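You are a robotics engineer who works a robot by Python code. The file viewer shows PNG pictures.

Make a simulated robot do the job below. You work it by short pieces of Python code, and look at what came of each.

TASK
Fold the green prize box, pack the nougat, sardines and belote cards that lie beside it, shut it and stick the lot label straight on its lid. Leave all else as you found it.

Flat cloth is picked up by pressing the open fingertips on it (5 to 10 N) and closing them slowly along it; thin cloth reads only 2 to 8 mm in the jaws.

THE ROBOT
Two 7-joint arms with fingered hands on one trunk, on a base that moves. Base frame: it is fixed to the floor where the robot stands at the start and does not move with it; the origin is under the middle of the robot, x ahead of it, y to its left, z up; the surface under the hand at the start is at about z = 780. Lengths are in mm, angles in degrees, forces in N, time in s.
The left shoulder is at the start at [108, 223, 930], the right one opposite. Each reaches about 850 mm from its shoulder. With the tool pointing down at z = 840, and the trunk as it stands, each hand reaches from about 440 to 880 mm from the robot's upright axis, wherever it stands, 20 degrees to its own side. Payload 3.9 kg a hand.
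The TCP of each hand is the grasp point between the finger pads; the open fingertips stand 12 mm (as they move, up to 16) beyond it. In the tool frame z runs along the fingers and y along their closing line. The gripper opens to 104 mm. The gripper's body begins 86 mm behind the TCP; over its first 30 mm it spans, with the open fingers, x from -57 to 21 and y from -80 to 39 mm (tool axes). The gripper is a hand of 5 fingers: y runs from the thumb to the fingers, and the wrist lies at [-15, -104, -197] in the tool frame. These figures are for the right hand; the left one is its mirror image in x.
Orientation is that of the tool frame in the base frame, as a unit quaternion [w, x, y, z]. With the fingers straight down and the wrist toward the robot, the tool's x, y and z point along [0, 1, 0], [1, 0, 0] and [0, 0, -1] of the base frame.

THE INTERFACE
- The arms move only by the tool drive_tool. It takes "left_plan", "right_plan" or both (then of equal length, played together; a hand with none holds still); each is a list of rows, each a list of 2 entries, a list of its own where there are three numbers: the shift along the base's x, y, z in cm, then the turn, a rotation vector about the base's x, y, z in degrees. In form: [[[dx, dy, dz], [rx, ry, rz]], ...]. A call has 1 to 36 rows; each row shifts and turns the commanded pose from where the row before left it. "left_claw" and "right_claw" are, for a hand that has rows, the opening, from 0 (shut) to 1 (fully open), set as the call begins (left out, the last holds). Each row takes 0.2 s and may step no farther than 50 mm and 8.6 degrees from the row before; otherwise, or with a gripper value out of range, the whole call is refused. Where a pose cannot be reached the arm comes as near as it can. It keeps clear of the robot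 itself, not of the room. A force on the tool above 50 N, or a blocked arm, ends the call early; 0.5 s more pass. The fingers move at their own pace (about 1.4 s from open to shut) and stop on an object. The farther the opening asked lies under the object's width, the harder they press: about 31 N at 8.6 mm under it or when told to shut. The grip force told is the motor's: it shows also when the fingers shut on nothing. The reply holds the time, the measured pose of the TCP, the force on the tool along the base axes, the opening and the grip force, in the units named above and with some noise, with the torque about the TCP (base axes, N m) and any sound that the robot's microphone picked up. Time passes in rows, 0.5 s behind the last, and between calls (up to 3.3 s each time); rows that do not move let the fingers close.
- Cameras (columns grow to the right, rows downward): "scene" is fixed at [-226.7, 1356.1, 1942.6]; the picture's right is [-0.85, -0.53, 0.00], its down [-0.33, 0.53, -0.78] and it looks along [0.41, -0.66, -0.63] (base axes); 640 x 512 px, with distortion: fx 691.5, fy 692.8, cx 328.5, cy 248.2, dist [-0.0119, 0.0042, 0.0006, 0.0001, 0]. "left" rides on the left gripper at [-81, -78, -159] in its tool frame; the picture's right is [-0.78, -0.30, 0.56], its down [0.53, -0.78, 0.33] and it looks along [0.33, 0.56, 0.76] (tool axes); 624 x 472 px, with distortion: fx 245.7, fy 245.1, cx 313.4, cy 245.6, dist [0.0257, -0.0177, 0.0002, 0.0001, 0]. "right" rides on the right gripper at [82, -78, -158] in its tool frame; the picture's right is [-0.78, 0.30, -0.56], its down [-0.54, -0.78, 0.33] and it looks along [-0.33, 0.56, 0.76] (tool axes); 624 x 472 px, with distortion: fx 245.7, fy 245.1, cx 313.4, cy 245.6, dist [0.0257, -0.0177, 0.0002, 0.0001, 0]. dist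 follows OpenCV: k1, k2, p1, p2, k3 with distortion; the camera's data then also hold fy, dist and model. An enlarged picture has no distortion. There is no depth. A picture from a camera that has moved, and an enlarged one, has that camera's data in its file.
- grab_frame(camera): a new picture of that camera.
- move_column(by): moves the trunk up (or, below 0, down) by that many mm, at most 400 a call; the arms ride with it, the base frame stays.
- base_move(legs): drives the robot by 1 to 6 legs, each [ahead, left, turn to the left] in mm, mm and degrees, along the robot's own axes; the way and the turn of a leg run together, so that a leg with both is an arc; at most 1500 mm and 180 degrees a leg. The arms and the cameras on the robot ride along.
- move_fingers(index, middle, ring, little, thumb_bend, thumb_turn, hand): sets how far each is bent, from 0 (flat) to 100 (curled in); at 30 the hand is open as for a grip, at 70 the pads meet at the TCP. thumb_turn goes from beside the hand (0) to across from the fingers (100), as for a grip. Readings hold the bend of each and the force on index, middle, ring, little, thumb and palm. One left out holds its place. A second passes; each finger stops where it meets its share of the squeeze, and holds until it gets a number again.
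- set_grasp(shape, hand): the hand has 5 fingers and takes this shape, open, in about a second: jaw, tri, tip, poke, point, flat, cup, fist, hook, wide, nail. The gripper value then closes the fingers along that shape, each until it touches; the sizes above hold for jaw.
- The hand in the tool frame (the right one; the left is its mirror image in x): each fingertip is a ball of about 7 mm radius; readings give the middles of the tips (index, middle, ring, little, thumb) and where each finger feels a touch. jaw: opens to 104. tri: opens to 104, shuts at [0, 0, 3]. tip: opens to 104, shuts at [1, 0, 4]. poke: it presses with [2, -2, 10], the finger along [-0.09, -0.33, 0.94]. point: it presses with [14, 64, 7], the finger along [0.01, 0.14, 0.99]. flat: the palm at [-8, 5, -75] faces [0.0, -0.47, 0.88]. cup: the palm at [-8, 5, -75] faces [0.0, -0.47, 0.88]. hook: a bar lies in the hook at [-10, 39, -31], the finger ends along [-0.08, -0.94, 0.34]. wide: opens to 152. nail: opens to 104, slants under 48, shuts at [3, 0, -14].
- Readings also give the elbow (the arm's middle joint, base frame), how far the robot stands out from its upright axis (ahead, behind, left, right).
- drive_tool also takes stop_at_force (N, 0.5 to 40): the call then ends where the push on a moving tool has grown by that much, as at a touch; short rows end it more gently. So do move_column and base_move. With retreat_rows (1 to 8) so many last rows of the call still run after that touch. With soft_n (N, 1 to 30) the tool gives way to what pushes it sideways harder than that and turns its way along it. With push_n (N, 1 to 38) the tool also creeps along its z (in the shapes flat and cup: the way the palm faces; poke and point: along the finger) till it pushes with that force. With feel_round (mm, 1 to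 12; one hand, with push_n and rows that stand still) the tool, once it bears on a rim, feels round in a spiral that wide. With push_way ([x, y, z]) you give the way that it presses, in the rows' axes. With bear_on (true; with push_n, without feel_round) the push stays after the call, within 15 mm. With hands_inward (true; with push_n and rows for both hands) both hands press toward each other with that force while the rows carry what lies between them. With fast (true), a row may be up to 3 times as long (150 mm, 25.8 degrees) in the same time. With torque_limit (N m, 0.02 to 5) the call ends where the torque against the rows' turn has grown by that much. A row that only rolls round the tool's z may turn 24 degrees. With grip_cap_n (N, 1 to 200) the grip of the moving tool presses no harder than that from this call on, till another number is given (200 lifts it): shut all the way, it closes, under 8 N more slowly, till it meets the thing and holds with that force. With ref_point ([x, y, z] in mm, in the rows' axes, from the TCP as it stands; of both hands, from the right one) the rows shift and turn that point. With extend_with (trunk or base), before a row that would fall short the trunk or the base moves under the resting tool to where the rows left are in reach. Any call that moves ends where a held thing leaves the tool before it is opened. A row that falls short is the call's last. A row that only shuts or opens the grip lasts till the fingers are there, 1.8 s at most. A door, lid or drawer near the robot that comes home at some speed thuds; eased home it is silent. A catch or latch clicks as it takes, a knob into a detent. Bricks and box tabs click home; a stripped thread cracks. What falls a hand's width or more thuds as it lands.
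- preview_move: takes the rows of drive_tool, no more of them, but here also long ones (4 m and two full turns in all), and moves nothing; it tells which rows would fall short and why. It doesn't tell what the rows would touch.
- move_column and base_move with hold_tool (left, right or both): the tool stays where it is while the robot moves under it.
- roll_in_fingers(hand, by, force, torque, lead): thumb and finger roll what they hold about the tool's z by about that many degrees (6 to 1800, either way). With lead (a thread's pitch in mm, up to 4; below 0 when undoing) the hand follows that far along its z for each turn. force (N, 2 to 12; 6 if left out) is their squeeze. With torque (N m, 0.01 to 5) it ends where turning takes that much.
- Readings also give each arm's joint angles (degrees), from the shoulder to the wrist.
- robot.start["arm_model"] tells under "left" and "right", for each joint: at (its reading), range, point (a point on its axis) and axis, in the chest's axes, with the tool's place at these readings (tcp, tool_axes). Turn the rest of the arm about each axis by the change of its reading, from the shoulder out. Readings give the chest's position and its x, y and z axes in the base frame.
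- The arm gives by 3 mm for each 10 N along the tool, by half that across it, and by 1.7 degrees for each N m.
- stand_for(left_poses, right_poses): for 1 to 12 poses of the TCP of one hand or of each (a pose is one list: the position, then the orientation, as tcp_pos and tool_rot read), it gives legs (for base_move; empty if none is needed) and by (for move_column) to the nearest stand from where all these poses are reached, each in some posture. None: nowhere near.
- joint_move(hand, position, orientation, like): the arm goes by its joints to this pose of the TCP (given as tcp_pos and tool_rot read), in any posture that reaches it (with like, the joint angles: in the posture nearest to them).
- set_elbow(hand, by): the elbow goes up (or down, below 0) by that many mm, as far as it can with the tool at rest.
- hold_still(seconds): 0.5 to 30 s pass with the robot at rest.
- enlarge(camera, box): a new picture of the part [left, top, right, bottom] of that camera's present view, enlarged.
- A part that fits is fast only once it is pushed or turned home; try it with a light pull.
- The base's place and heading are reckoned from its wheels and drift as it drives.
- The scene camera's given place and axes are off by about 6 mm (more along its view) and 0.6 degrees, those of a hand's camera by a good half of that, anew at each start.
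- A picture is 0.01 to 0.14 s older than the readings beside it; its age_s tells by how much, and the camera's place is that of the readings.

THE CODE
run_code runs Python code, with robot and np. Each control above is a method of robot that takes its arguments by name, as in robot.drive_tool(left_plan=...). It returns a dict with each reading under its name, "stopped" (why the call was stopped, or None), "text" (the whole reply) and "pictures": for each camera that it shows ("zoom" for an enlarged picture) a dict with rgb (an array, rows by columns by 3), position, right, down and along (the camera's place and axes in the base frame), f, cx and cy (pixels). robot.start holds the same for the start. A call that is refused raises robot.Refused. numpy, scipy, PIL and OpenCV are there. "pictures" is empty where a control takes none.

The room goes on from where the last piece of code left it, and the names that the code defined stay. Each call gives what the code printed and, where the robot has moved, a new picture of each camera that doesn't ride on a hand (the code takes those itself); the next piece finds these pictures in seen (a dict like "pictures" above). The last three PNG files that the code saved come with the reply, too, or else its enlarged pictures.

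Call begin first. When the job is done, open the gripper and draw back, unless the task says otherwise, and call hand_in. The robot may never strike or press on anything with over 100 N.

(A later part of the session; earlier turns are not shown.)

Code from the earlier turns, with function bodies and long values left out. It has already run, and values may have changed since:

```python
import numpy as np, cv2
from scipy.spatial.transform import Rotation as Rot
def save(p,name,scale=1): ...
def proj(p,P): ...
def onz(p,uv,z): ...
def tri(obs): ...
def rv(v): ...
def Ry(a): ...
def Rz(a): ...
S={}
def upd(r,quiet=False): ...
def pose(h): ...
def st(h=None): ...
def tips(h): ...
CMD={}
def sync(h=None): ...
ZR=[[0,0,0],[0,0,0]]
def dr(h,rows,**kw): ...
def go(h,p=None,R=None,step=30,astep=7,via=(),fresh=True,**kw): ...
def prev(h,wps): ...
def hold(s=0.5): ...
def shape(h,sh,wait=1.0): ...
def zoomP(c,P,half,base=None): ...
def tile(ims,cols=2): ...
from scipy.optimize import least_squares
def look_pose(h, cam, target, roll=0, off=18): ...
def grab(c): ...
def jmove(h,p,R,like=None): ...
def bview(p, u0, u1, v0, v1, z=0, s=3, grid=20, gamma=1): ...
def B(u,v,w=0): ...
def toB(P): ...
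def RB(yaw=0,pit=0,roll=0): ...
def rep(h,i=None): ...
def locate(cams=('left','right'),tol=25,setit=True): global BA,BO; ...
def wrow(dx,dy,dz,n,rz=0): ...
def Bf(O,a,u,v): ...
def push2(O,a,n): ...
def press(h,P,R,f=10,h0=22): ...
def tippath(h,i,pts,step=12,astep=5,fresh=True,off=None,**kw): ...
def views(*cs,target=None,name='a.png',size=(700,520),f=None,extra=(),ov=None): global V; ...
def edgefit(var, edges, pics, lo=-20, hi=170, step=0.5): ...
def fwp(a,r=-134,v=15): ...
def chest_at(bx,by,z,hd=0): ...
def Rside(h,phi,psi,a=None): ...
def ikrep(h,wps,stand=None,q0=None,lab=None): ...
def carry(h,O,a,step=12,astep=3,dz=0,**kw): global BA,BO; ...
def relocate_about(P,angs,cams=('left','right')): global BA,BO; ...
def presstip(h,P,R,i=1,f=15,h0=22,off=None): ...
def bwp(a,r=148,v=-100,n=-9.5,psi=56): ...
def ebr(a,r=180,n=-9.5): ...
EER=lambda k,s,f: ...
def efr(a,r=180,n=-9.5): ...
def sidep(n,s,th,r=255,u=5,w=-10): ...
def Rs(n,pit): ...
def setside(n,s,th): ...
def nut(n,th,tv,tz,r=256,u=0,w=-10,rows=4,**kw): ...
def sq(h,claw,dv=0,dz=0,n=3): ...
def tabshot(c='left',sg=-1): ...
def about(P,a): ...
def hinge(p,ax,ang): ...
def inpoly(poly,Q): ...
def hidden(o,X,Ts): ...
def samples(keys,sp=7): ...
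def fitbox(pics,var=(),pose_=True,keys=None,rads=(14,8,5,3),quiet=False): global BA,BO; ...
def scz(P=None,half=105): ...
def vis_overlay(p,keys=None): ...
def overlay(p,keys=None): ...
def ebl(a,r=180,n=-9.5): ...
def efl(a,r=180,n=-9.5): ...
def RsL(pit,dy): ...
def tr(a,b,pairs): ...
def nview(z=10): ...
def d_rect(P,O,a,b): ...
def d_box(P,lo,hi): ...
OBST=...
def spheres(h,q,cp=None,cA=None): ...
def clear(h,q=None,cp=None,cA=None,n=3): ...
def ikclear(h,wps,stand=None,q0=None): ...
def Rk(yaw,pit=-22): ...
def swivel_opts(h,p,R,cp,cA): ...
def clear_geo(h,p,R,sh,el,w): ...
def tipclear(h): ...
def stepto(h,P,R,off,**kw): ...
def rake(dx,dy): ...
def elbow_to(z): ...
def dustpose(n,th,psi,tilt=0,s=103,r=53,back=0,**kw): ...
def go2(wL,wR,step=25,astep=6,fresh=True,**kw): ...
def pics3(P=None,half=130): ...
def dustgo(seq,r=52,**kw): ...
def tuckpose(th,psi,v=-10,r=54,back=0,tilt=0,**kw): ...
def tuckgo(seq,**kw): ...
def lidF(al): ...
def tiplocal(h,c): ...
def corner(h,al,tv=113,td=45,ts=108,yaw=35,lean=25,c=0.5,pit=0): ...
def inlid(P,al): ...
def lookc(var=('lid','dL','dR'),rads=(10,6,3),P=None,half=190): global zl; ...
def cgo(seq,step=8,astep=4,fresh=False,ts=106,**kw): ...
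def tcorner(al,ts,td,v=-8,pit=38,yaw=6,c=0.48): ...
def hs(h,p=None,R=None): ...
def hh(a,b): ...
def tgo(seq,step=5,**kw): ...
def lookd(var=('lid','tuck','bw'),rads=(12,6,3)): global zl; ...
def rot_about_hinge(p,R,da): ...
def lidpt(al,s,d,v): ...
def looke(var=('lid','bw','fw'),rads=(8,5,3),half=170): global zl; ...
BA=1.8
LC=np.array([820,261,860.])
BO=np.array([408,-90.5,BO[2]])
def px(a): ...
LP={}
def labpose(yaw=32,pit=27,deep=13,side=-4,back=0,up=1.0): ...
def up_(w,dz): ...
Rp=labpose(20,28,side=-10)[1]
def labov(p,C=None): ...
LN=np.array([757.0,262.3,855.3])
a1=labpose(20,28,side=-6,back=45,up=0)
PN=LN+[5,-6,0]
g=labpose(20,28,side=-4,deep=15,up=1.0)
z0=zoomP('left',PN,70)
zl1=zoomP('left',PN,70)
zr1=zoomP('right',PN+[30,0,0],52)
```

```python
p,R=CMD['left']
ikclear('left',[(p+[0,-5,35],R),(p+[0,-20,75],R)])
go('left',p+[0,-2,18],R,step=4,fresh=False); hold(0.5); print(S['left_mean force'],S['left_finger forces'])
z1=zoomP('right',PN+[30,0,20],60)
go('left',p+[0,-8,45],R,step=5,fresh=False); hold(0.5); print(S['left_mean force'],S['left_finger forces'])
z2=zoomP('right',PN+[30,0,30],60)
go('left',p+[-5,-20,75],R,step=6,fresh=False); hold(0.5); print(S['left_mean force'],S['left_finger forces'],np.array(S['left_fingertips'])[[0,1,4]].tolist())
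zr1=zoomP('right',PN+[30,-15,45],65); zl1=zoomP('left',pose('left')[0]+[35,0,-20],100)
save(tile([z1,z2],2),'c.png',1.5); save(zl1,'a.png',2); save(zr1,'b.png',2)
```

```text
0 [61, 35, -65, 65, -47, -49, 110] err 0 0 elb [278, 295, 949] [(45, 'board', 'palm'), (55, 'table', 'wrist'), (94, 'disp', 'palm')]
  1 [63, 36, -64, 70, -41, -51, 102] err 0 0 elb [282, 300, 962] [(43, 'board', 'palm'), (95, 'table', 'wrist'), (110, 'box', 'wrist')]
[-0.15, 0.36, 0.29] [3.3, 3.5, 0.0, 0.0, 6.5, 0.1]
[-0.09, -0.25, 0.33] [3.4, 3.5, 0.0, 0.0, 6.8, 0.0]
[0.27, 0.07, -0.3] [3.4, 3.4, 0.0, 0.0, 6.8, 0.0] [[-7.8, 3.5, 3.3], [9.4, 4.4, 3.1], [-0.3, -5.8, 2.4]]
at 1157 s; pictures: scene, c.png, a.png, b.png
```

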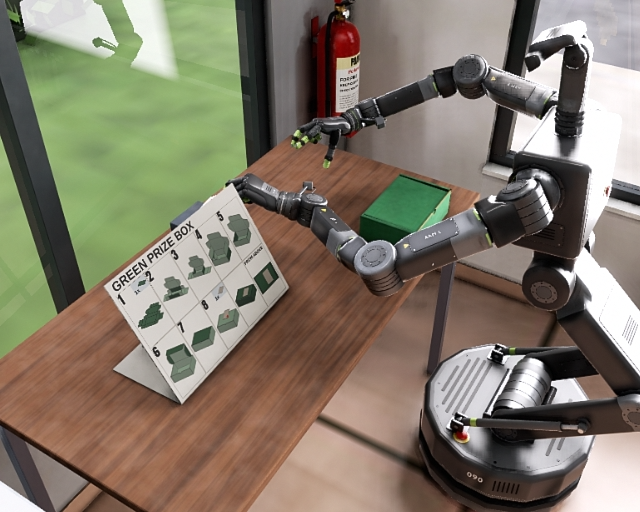

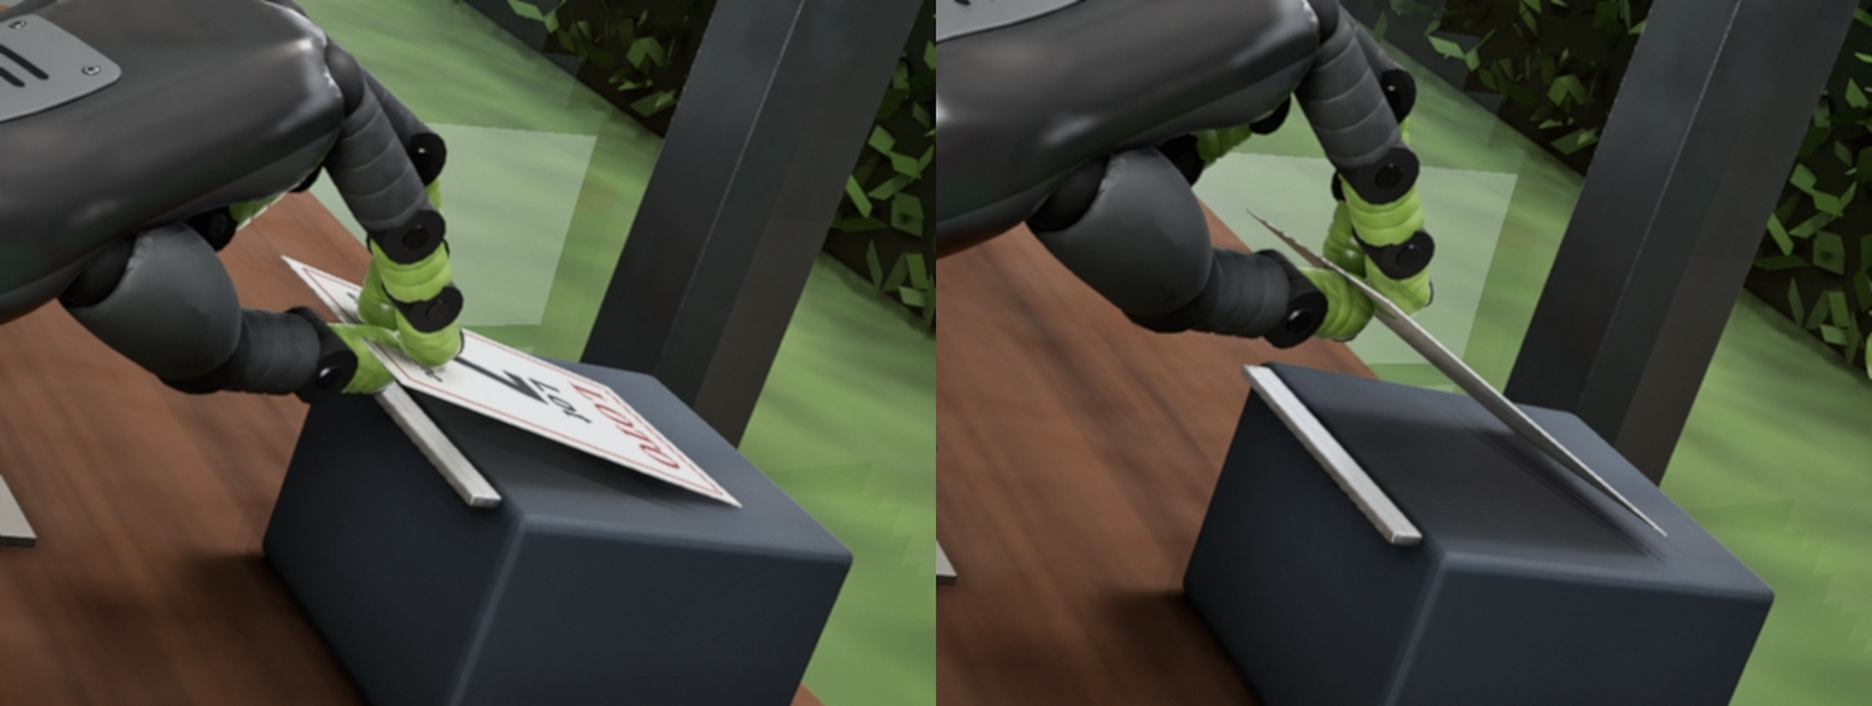

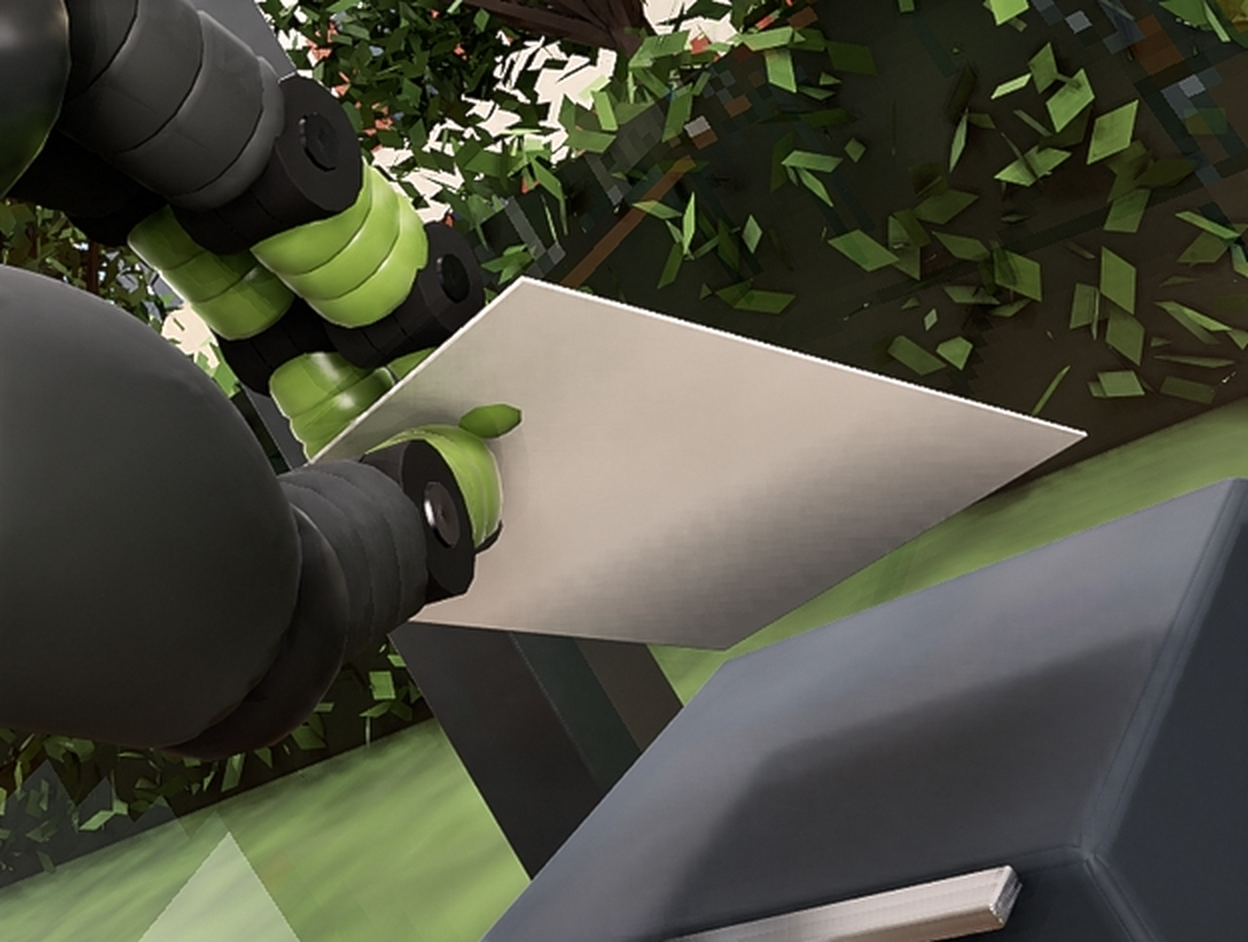

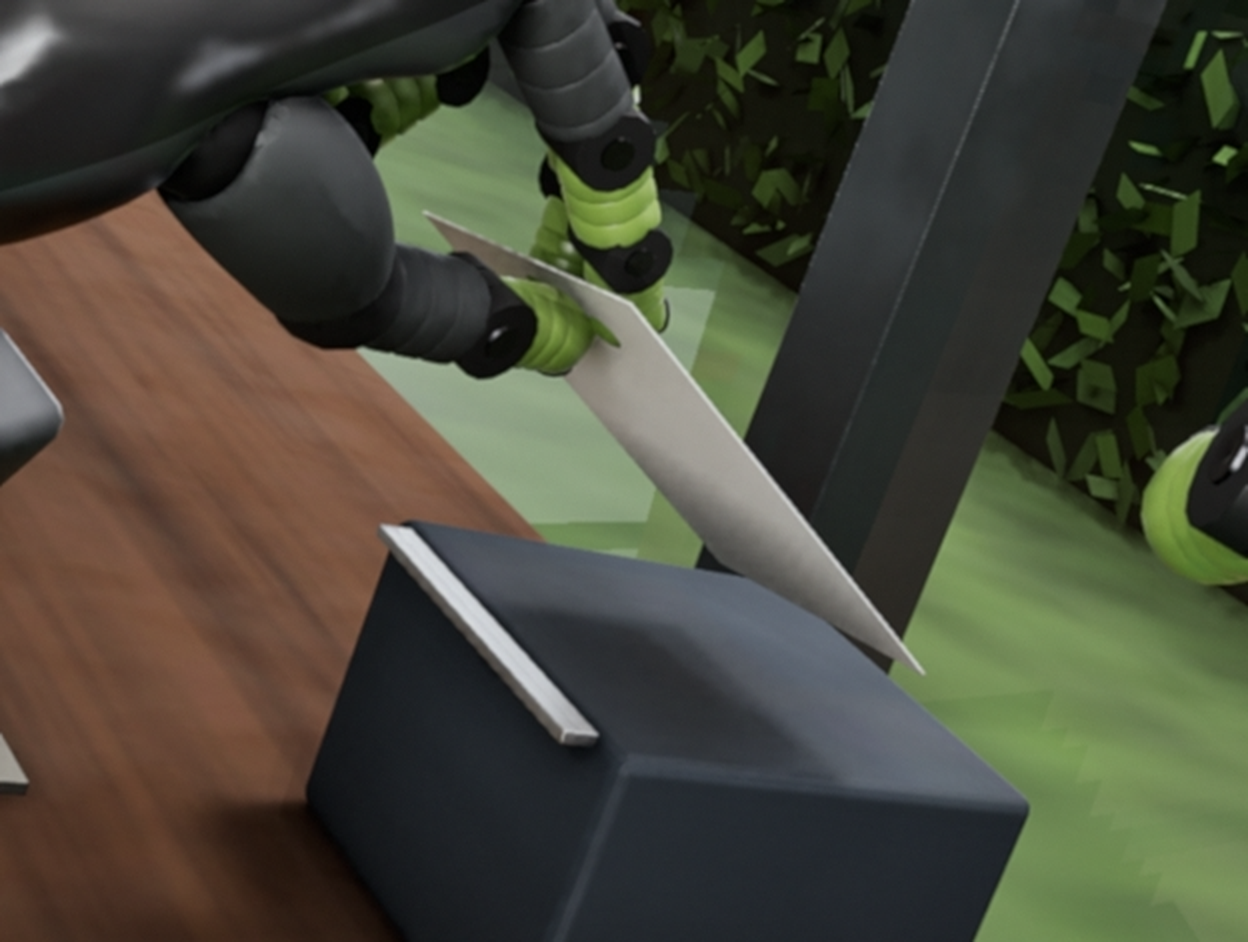

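```python
LW,LL=76.0,113.3
LCN={'NL':(-LL/2,LW/2,0),'NR':(-LL/2,-LW/2,0),'FR':(LL/2,-LW/2,0),'FL':(LL/2,LW/2,0)}
def fitlabel(obs,P0,R0):
    def f(x):
        R=rv(x[3:])@R0; out=[]
        for p,k,uv in obs:
            X=P0+x[:3]+R@np.array(LCN[k]); out+=list((proj(p,X)-uv)*np.linalg.norm(X-p['position'])/p['f'])
        return np.array(out)
    s=least_squares(f,np.zeros(6)); print('res mm',np.abs(s.fun).max().round(2))
    return P0+s.x[:3],rv(s.x[3:])@R0
ob=[(zl1,'NR',px((523,278))),(zl1,'FR',px((1086,433))),(zl1,'FL',px((727,650))),(zr1,'NL',px((424,211))),(zr1,'NR',px((628,299))),(zr1,'FR',px((924,673)))]
pL,RL=pose('left')
Pl,Rl=fitlabel(ob,pL+[40,0,-20],Ry(30))
print('centre',Pl.round(1),'zyx',Rot.from_matrix(Rl).as_euler('ZYX',degrees=True).round(1))
LT_p=RL.T@(Pl-pL); LT_R=RL.T@Rl
print('in tool',LT_p.round(1),LT_R.round(3).tolist())
print('tips in label frame',((tips('left')[[0,1,4]]-Pl)@Rl).round(1).tolist())
def labC(P,R): return [P+R@np.array(LCN[k]) for k in('NL','NR','FR','FL')]
save(tile([labov(zl1,labC(Pl,Rl)),labov(zr1,labC(Pl,Rl))],2),'a.png',1.5)
```

```text
res mm 1.62
centre [801.4 241.7 907.4] zyx [ 0.8 32.8 -8.4]
in tool [-10.1  -4.9  45.3] [[-0.288, 0.957, -0.048], [-0.108, 0.017, 0.994], [0.952, 0.291, 0.099]]
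tips in label frame [[-41.5, -9.9, 4.1], [-46.8, 6.5, 4.1], [-43.5, -3.1, -5.6]]
at 1157 s; pictures: a.png
```

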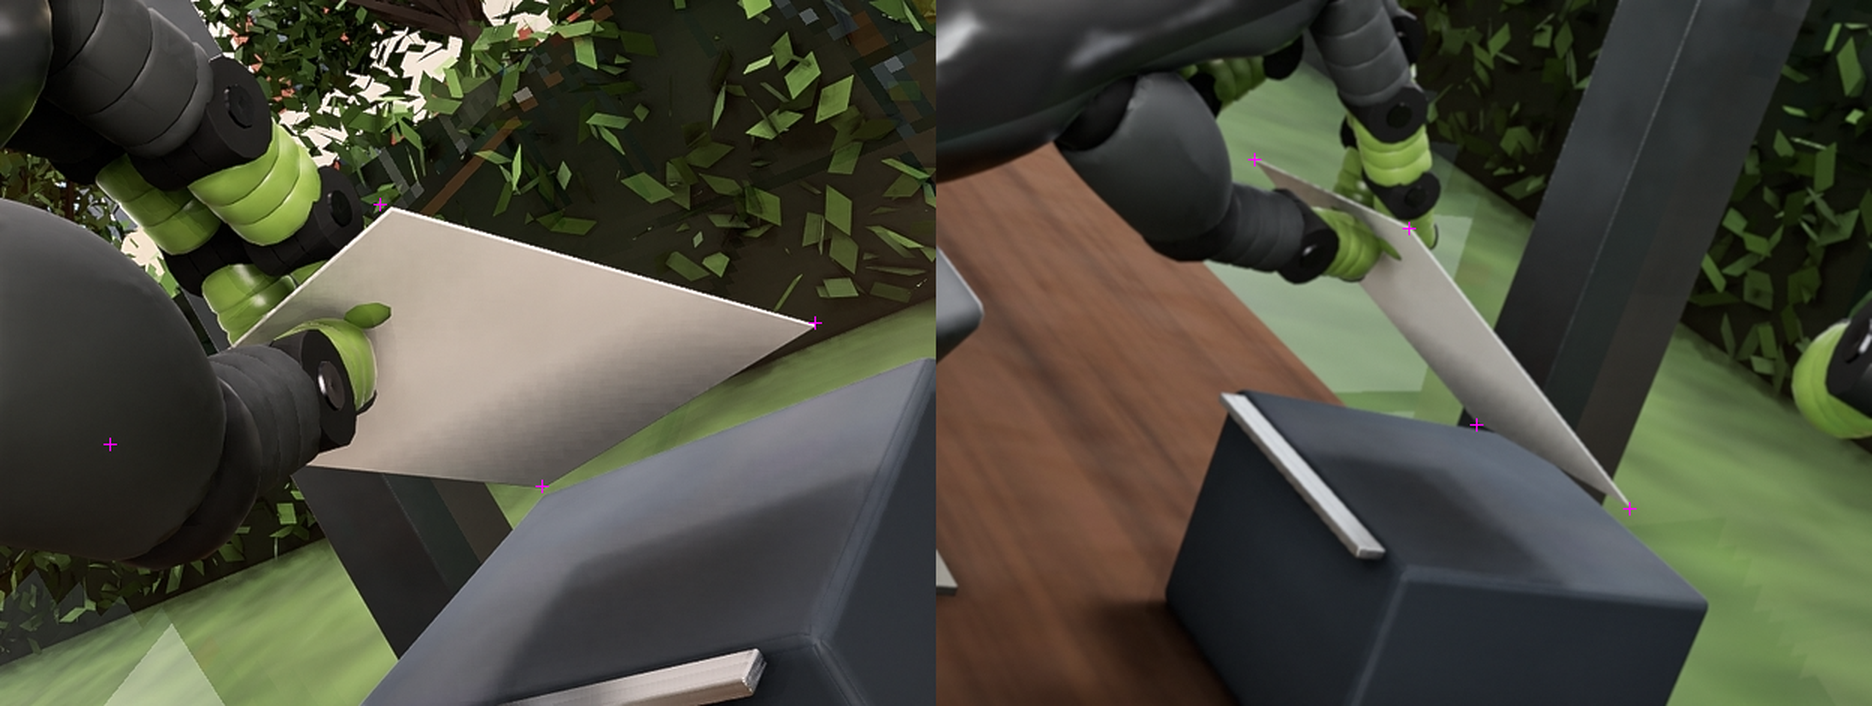

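```python
del OBST['box']
LIDW=75.0; UC=2.0     # lid's top face and middle
def placepose(beta,gap=0,du=0,dv=0,yaw=0,piv=0):
    # far edge's middle over its place; label nose down by beta; hand pitched piv more than the label asks
    Rl=Rz(BA+yaw)@Ry(beta); E=B(UC+LL/2+du,dv,LIDW+gap); P=E-Rl@np.array([LL/2,0,0])
    R=Rl@LT_R.T; p=P-R@LT_p
    if piv:
        c=p+R@np.array([0,0,3.]); Q=rv(Rl[:,1]*piv); p=c+Q@(p-c); R=Q@R
    return p,R
for stand in [(-110,-200,1100,0),(-110,-200,1100,12),(-130,-230,1100,15),(-130,-150,1100,10),(-150,-260,1100,20)]:
    print(stand); ikclear('left',[placepose(38,60),placepose(38),placepose(10,piv=28)],stand)
    ikclear('right',[(B(48,0,90),RB(80,0)),(B(48,0,90),RB(70,8)),look_pose('right',B(20,-70,290),B(0,0,75),0,15)],stand,q0=[87,22,-77,66,106,-71,-52])
print(hh(hs('left',*placepose(38)),hs('right',B(48,0,90),RB(80,0))),hh(hs('left',*placepose(10,piv=28)),hs('right',B(48,0,90),RB(80,0))))
```

```text
(-110, -200, 1100, 0)
  0 [56, 25, -74, 129, -43, -106, 60] err 0 0 elb [169, 143, 903] [(95, 'table', 'elbow'), (343, 'board', 'elbow'), (430, 'strut', 'elbow')]
  1 [51, 27, -79, 124, -49, -103, 68] err 0 0 elb [146, 152, 884] [(97, 'table', 'elbow'), (354, 'board', 'elbow'), (446, 'strut', 'elbow')]
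  2 [46, 27, -83, 121, -55, -103, 73] err 0 0 elb [127, 154, 867] [(83, 'table', 'cam'), (368, 'board', 'elbow'), (462, 'strut', 'elbow')]
  0 [89, 3, -81, 57, 99, -61, -34] err 0 0 elb [258, -423, 1057] [(151, 'table', 'palm'), (373, 'board', 'palm'), (393, 'disp', 'palm')]
  1 [93, 0, -86, 56, 94, -64, -18] err 0 0 elb [259, -404, 1077] [(147, 'table', 'palm'), (361, 'board', 'palm'), (386, 'disp', 'palm')]
  2 [91, -1, -80, 37, 106, -79, -17] err 0 0 elb [258, -397, 1071] [(133, 'table', 'palm'), (409, 'board', 'palm'), (415, 'disp', 'palm')]
(-110, -200, 1100, 12)
  0 [60, 14, -77, 121, -40, -99, 62] err 0 0 elb [127, 141, 906] [(127, 'table', 'elbow'), (381, 'board', 'elbow'), (468, 'strut', 'elbow')]
  1 [55, 16, -82, 116, -46, -96, 70] err 0 0 elb [106, 146, 885] [(118, 'table', 'flange'), (393, 'board', 'elbow'), (484, 'strut', 'elbow')]
  2 [51, 17, -87, 114, -51, -96, 74] err 0 0 elb [86, 149, 868] [(83, 'table', 'cam'), (407, 'board', 'elbow'), (501, 'strut', 'elbow')]
  0 [88, 23, -80, 75, 94, -59, -22] err 0 0 elb [300, -454, 1052] [(151, 'table', 'palm'), (373, 'board', 'palm'), (393, 'disp', 'palm')]
  1 [92, 19, -85, 73, 88, -64, -7] err 0 0 elb [304, -433, 1071] [(147, 'table', 'palm'), (361, 'board', 'palm'), (386, 'disp', 'palm')]
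  2 [89, 22, -79, 61, 103, -75, -5] err 0 0 elb [301, -449, 1060] [(133, 'table', 'palm'), (409, 'board', 'palm'), (415, 'disp', 'palm')]
(-130, -230, 1100, 15)
  0 [62, 17, -77, 118, -36, -92, 65] err 0 0 elb [90, 137, 919] [(163, 'table', 'elbow'), (419, 'board', 'elbow'), (502, 'strut', 'elbow')]
  1 [57, 18, -82, 113, -42, -89, 73] err 0 0 elb [71, 138, 897] [(118, 'table', 'flange'), (430, 'board', 'elbow'), (519, 'strut', 'elbow')]
  2 [53, 19, -86, 112, -48, -90, 77] err 0 0 elb [52, 140, 879] [(83, 'table', 'cam'), (443, 'board', 'elbow'), (536, 'strut', 'elbow')]
  0 [88, 21, -80, 68, 95, -59, -24] err 0 0 elb [294, -450, 1055] [(151, 'table', 'palm'), (373, 'board', 'palm'), (393, 'disp', 'palm')]
  1 [92, 17, -85, 66, 89, -63, -9] err 0 0 elb [296, -429, 1074] [(147, 'table', 'palm'), (361, 'board', 'palm'), (386, 'disp', 'palm')]
  2 [90, 20, -79, 54, 104, -76, -7] err 0 0 elb [295, -443, 1064] [(133, 'table', 'palm'), (409, 'board', 'palm'), (415, 'disp', 'palm')]
(-130, -150, 1100, 10)
  0 [60, 7, -77, 112, -42, -100, 62] err 0 0 elb [133, 142, 907] [(123, 'table', 'elbow'), (376, 'board', 'elbow'), (462, 'strut', 'elbow')]
  1 [56, 8, -82, 108, -46, -97, 69] err 0 0 elb [114, 148, 885] [(118, 'table', 'flange'), (386, 'board', 'elbow'), (477, 'strut', 'elbow')]
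  2 [52, 9, -87, 106, -51, -98, 74] err 0 0 elb [95, 150, 867] [(83, 'table', 'cam'), (398, 'board', 'elbow'), (492, 'strut', 'elbow')]
  0 [87, 25, -79, 72, 98, -61, -31] err 0 0 elb [268, -432, 1052] [(151, 'table', 'palm'), (373, 'board', 'palm'), (393, 'disp', 'palm')]
  1 [91, 22, -84, 72, 91, -64, -14] err 0 0 elb [273, -414, 1071] [(147, 'table', 'palm'), (361, 'board', 'palm'), (386, 'disp', 'palm')]
  2 [90, 23, -79, 55, 106, -78, -13] err 0 0 elb [272, -417, 1063] [(133, 'table', 'palm'), (409, 'board', 'palm'), (415, 'disp', 'palm')]
(-150, -260, 1100, 20)
  0 [65, 16, -77, 112, -32, -84, 69] err 0 0 elb [47, 124, 931] [(177, 'table', 'flange'), (465, 'board', 'elbow'), (533, 'strut', 'palm')]
  1 [60, 17, -81, 108, -39, -81, 76] err 0 0 elb [30, 122, 908] [(118, 'table', 'flange'), (454, 'board', 'palm'), (527, 'strut', 'palm')]
  2 [55, 18, -85, 107, -45, -82, 80] err 0 0 elb [11, 123, 889] [(83, 'table', 'cam'), (452, 'board', 'palm'), (537, 'strut', 'palm')]
  0 [89, 22, -80, 64, 95, -59, -25] err 0 0 elb [292, -449, 1057] [(151, 'table', 'palm'), (373, 'board', 'palm'), (393, 'disp', 'palm')]
  1 [92, 18, -85, 62, 90, -63, -10] err 0 0 elb [292, -426, 1076] [(147, 'table', 'palm'), (361, 'board', 'palm'), (386, 'disp', 'palm')]
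  2 [90, 21, -79, 49, 104, -76, -7] err 0 0 elb [292, -440, 1066] [(133, 'table', 'palm'), (409, 'board', 'palm'), (415, 'disp', 'palm')]
21 59
at 1157 s; pictures: none, as the robot has not moved
```

```python
p,R=CMD['left']
go('left',np.array([660,180,1020.]),R,via=[(p+[-15,-30,50],R)],step=15,fresh=False)
p,R=pose('right'); go('right',p+[-30,-60,90],R)
print(clear('left'),clear('right'),hh(hs('left'),hs('right')))
r=upd(robot.base_move(legs=[[-139,-120,0],[0,0,14.7]])); hold(0.5); sync()
print(S['robot x, y, heading'],S['chest position']); st()
wr=look_pose('right',B(30,-110,330),B(0,0,75),0,15)
ikclear('right',[wr]); print(hh(hs('left',*placepose(38,70)),hs('right',*wr)),hh(hs('left'),hs('right',*wr)))
save(tile([grab('left'),grab('right')],2),'a.png')
```

```text
[(126, 'board', 'palm'), (137, 'table', 'elbow'), (204, 'strut', 'palm')] [(258, 'table', 'wrist'), (423, 'disp', 'palm'), (429, 'board', 'palm')] 164
[-127.9, -228.8, 15.1] [-125.8, -228.1, 1104.7]
left p [428.4, 211.8, 1020.2] F [-0.6, -0.7, 0.5] T [-0.02, -0.01, 0.0] ff [3.4, 3.4, 0.1, 0.1, 6.7, 0.1] bend [70.0, 71.0, 100.0, 100.0, 69.0, 100.0] j [64, 46, -63, 108, -27, -74, 83] elb [-7, 266, 983]
right p [496.7, -60.3, 1033.3] F [0.6, -0.5, 0.2] T [-0.02, 0.0, 0.0] ff [0.0, 0.0, 0.0, 0.0, 0.1, 0.0] bend [31.0, 30.0, 95.0, 96.0, 34.0, 97.0] j [116, 25, -129, 70, 46, 33, 80] elb [281, -480, 1192]
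  0 [116, 12, -145, 49, -1, 64, 137] err 0 0 elb [281, -407, 1198] [(180, 'table', 'palm'), (427, 'disp', 'palm'), (431, 'board', 'palm')]
93 203
at 1167 s; pictures: scene, a.png
```

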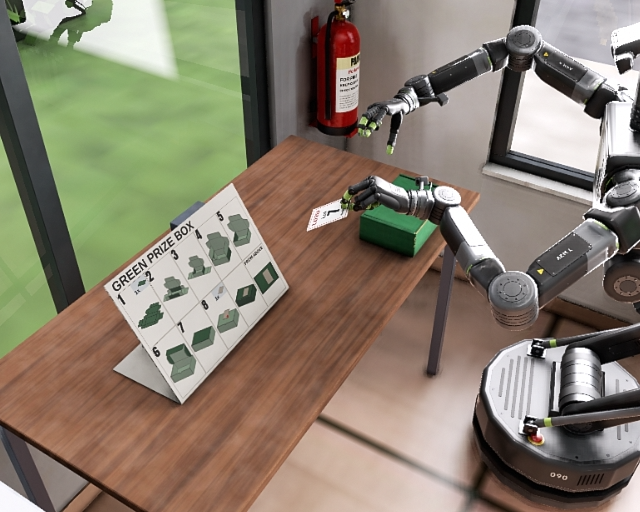

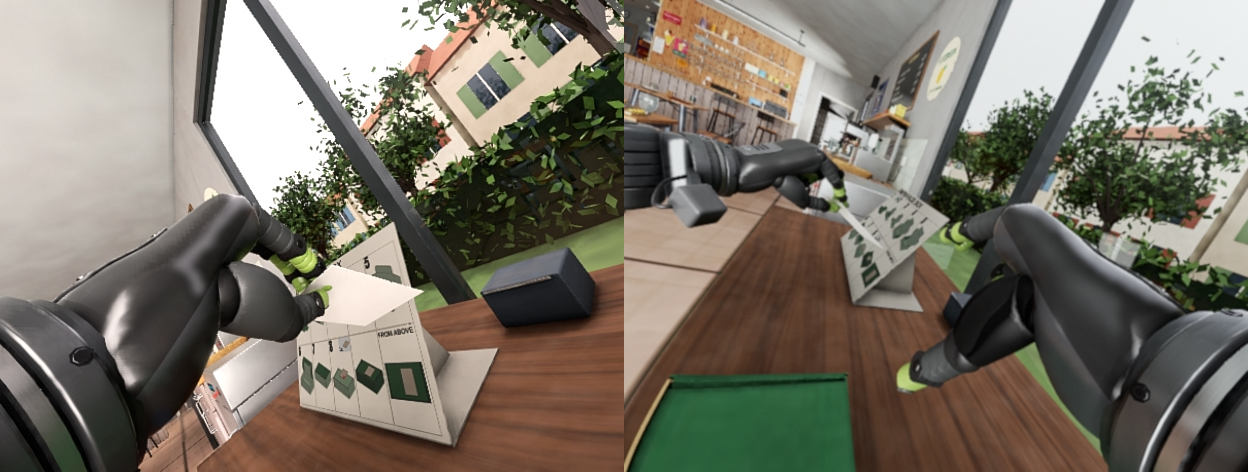

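```python
p,R=pose('right'); go('right',np.array([500,-200,1080.]),R,claw=0.02)
jmove('right',B(90,-70,260),RB(80,0),like=[92,25,-78,70,98,-72,-25]); st('right')
go('right',B(105,-20,170),RB(80,5)); hold(0.5); st('right')
zr1=zoomP('right',B(0,0,75),190)
save(zr1,'a.png',2); save(bview(zr1,-110,110,-150,150,z=78,s=4),'b.png')
```

```text
err right (array([ 2.1, -1.2,  3.5]), array([0., 0., 0.]))
right p [498.7, -158.6, 1042.4] F [-0.1, 0.0, -0.5] T [0.01, -0.02, -0.01] ff [0.0, 0.1, 0.0, 0.0, 0.0, 0.1] bend [32.0, 69.0, 95.0, 96.0, 66.0, 100.0] j [100, 23, -68, 57, 100, -80, -32] elb [292, -464, 1136]
  err right (array([-2.1,  2.3, -0.5]), array([-0.1, -0.1, -0.1]))
right p [511.7, -104.4, 951.9] F [0.9, 0.0, -0.7] T [-0.01, -0.01, -0.03] ff [0.1, 0.0, 0.1, 0.1, 0.0, 0.1] bend [50.0, 69.0, 95.0, 96.0, 66.0, 100.0] j [95, 12, -71, 45, 94, -76, -35] elb [294, -397, 1101]
at 1177 s; pictures: scene, a.png, b.png
```

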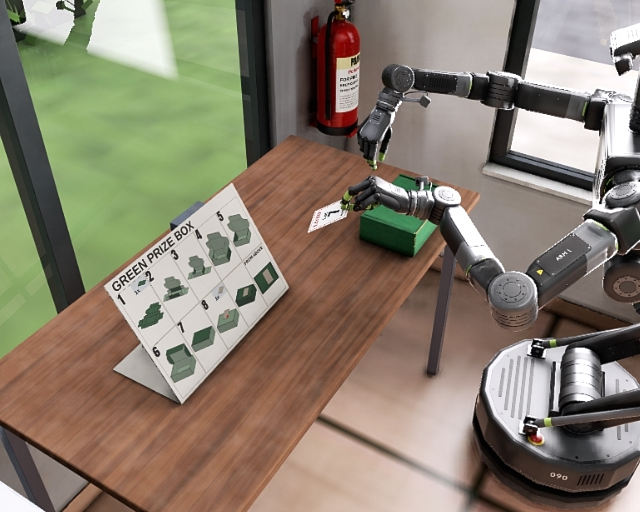

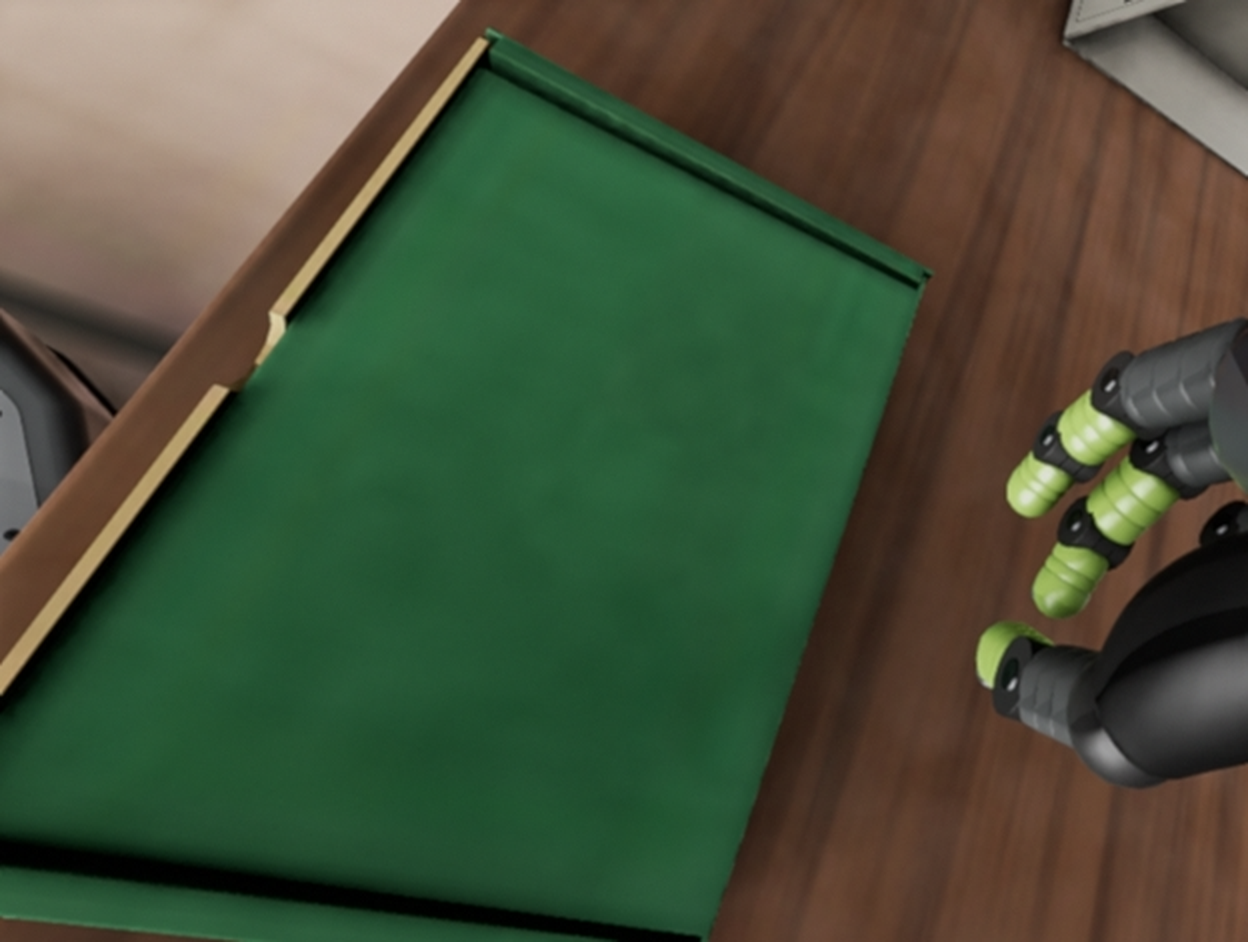

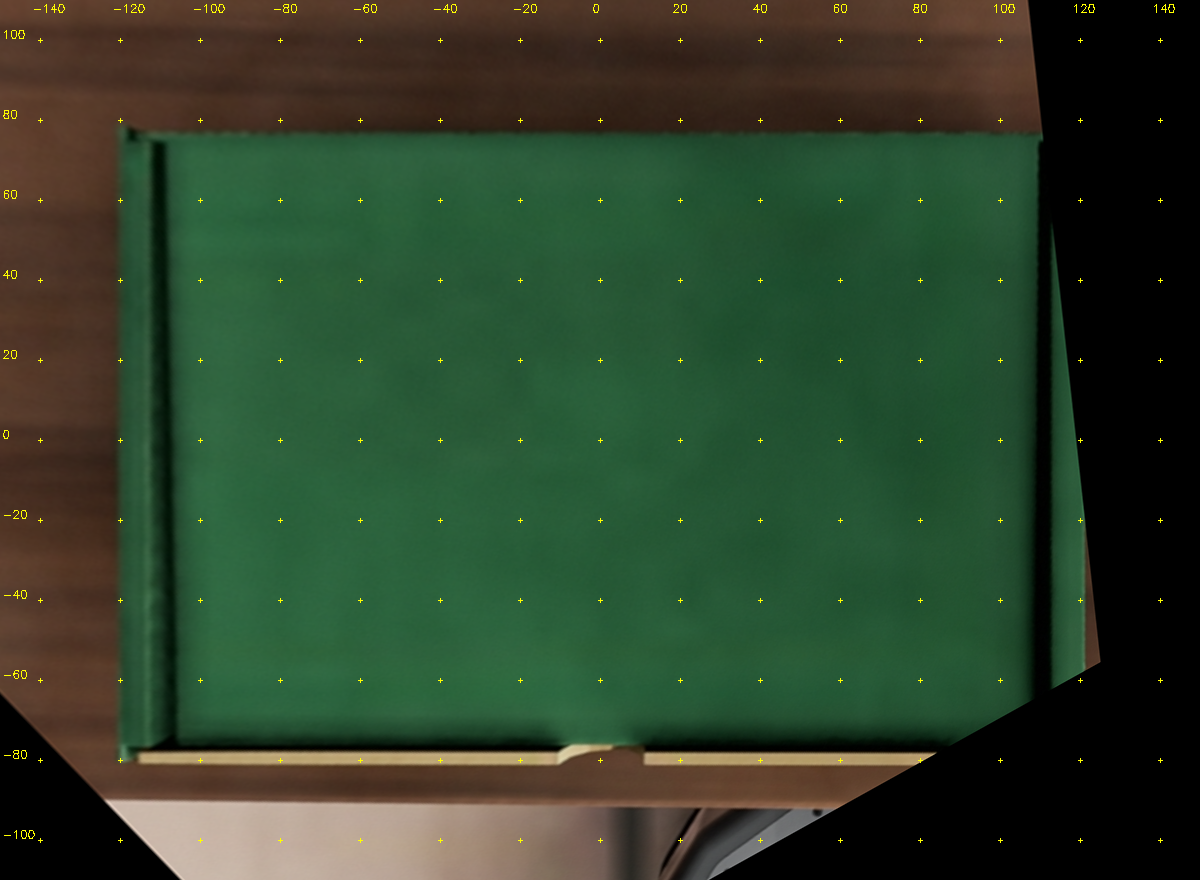

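```python
shape('right','tri',0); dr('right',[ZR]*8,claw=0.15); print(S['right_bend'])
LIDW=76.5; UC=0.0
w1=placepose(36,90,dv=120); w2=placepose(36,60); w3=placepose(36,25)
print([hh(hs('left',*w),hs('right')) for w in (w1,w2,w3)]); print(prev('left',[w1,w2,w3]))
go('left',*w3,via=[w1,w2],step=15); hold(0.8); st('left')
def labnow():
    p,R=pose('left'); return p+R@LT_p,R@LT_R
Pl,Rl=labnow()
zr1=zoomP('right',Pl,120); zl1=zoomP('left',Pl,110)
save(labov(zr1,labC(Pl,Rl)),'a.png',2); save(labov(zl1,labC(Pl,Rl)),'b.png',2)
```

```text
[64.0, 64.0, 95.0, 96.0, 65.0, 100.0]
[131, 77, 100]
every row is in reach
left fingertips at the last pose, as now bent (base frame): [[388.0, -102.0, 944.0], [383.0, -85.0, 947.0], [319.0, -92.0, 975.0], [310.0, -82.0, 979.0], [379.0, -93.0, 937.0]]
left p [381.0, -93.7, 944.5] F [0.9, -0.2, -0.7] T [-0.01, -0.02, -0.03] ff [3.4, 2.9, 0.1, 0.0, 6.3, 0.1] bend [70.0, 71.0, 100.0, 100.0, 69.0, 100.0] j [58, 18, -81, 116, -43, -91, 71] elb [74, 141, 904]
at 1190 s; pictures: scene, a.png, b.png
```

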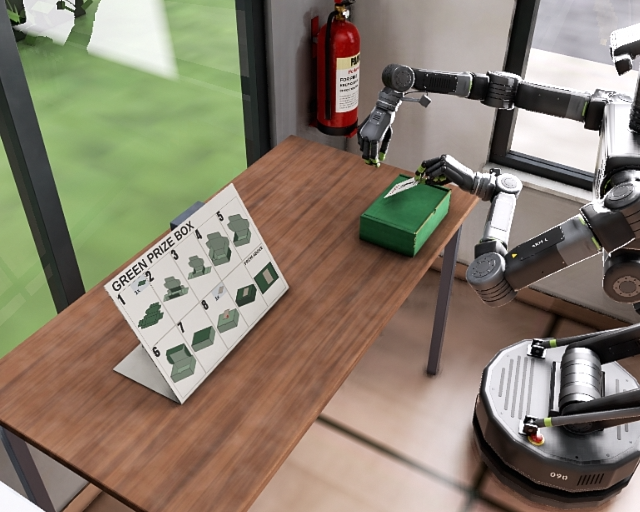

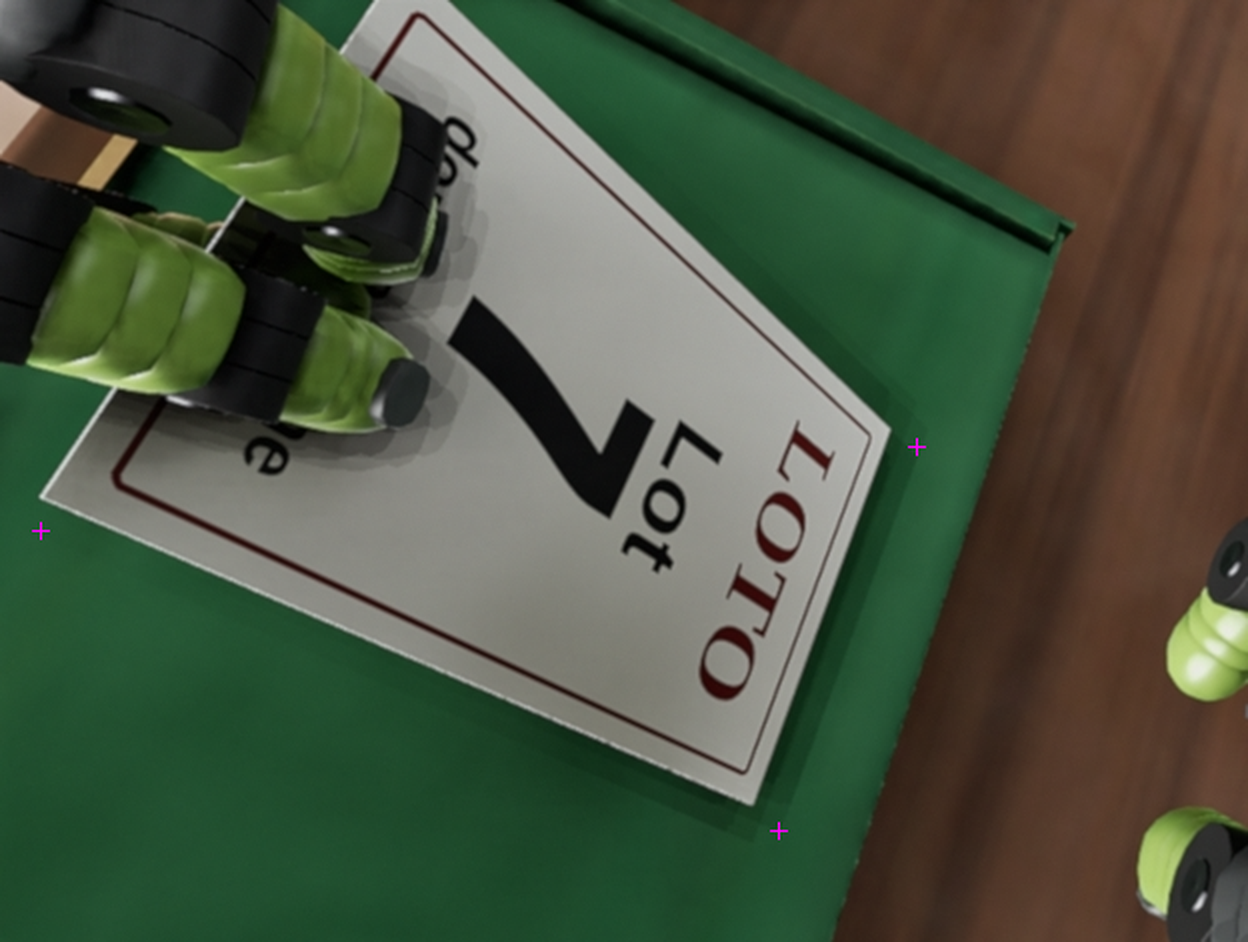

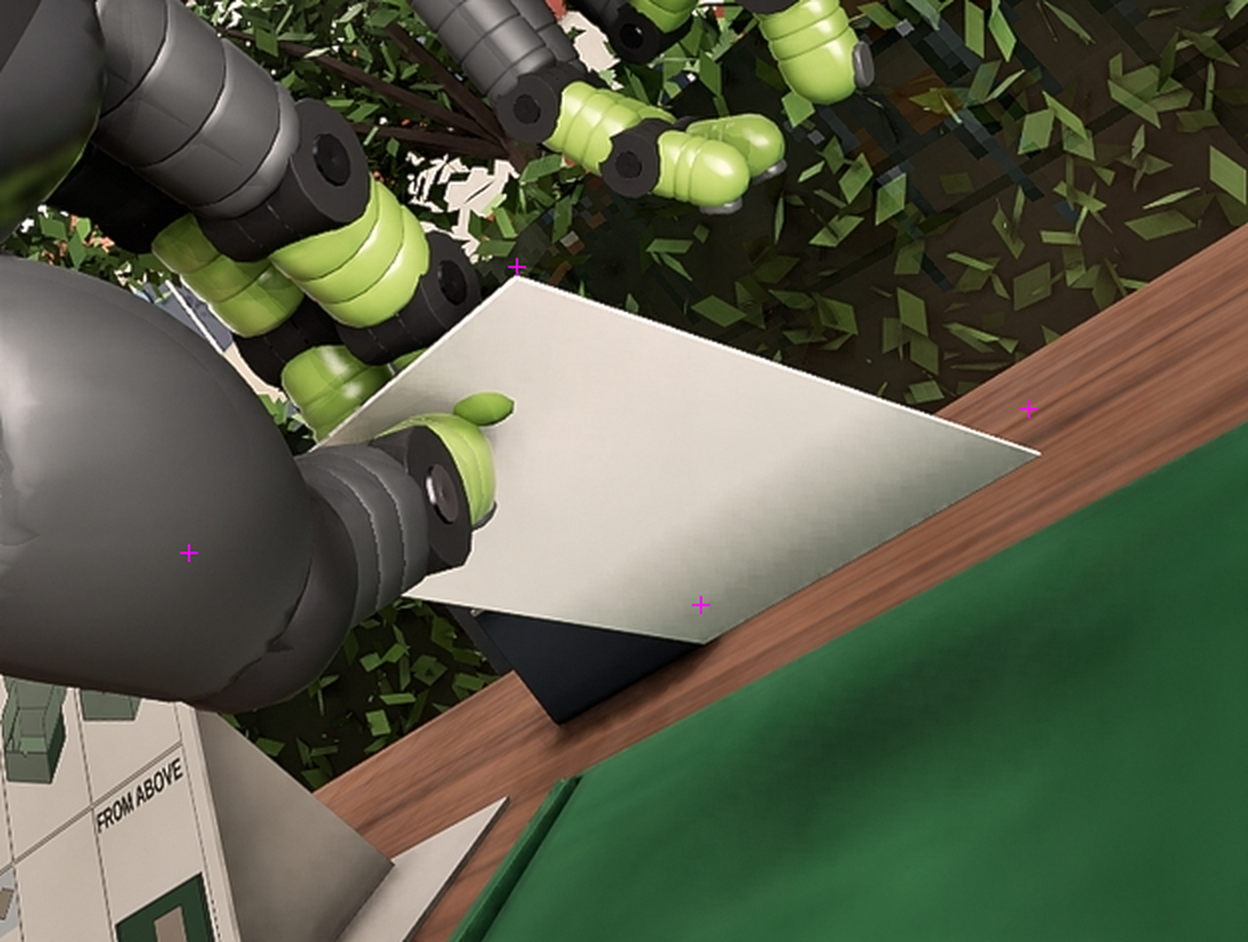

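```python
def refit(ob):
    global LT_p,LT_R
    P,R=fitlabel(ob,*labnow()); pL,RL=pose('left'); LT_p=RL.T@(P-pL); LT_R=RL.T@R
    C=toB(np.array(labC(P,R))); print('corners NL NR FR FL',C.round(1).tolist()); print('zyx rel box',Rot.from_matrix(Rz(-BA)@R).as_euler('ZYX',degrees=True).round(1))
    print('tips in label',((tips('left')[[0,1,4]]-P)@R).round(1).tolist())
    return P,R
ob=[(zr1,'FL',px((891,429))),(zr1,'FR',px((753,804))),(zr1,'NR',px((41,496))),(zl1,'NR',px((518,275))),(zl1,'FR',px((1040,453))),(zl1,'FL',px((706,643)))]
for k,i,j in(('FL',0,5),('FR',1,4),('NR',2,3)):
    X,e=tri([(ob[i][0],ob[i][2]),(ob[j][0],ob[j][2])]); print(k,toB(X).round(1),np.round(e,1))
Pl,Rl=refit(ob)
print('box corner seen from right',toB(onz(zr1,px((1075,227)),BO[2]+78)).round(1),' from left', toB(onz(zl1,px((562,778)),BO[2]+78)).round(1))
print(toB(tri([(zr1,px((1075,227))),(zl1,px((562,778)))])[0]).round(1))
```

```text
FL [52.  41.7 96. ] [1. 1.]
FR [ 52.1 -34.2  95.6] [1. 1.]
NR [-35.9 -35.  167.6] [1.5 1.5]
res mm 1.66
corners NL NR FR FL [[-36.1, 41.4, 167.7], [-36.1, -34.6, 167.4], [51.8, -34.4, 95.9], [51.8, 41.6, 96.2]]
zyx rel box [ 0.1 39.1  0.2]
tips in label [[-39.5, -12.6, 5.4], [-46.0, 3.7, 5.6], [-43.8, -5.1, -6.4]]
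box corner seen from right [ 79.4 120.2  78. ]  from left [ 78.6 117.6  78. ]
[ 79.9 119.7  77.7]
at 1190 s; pictures: none, as the robot has not moved
```

```python
p,R=pose('left'); print('hand pitch',np.degrees(np.arcsin(-R[2,2])).round(1))
sync('left')
w=placepose(39.1,3); go('left',*w,step=4); hold(0.5)
Pl,Rl=labnow(); zr1=zoomP('right',Pl,120); zl1=zoomP('left',Pl,110)
save(labov(zr1,labC(Pl,Rl)),'a.png',2); save(labov(zl1,labC(Pl,Rl)),'b.png',2)
print(toB(np.array(labC(Pl,Rl))).round(1).tolist())
```

```text
hand pitch 28.8
[[-30.6, 36.8, 151.1], [-30.7, -39.2, 151.0], [57.2, -39.3, 79.5], [57.3, 36.7, 79.6]]
at 1192 s; pictures: scene, a.png, b.png
```

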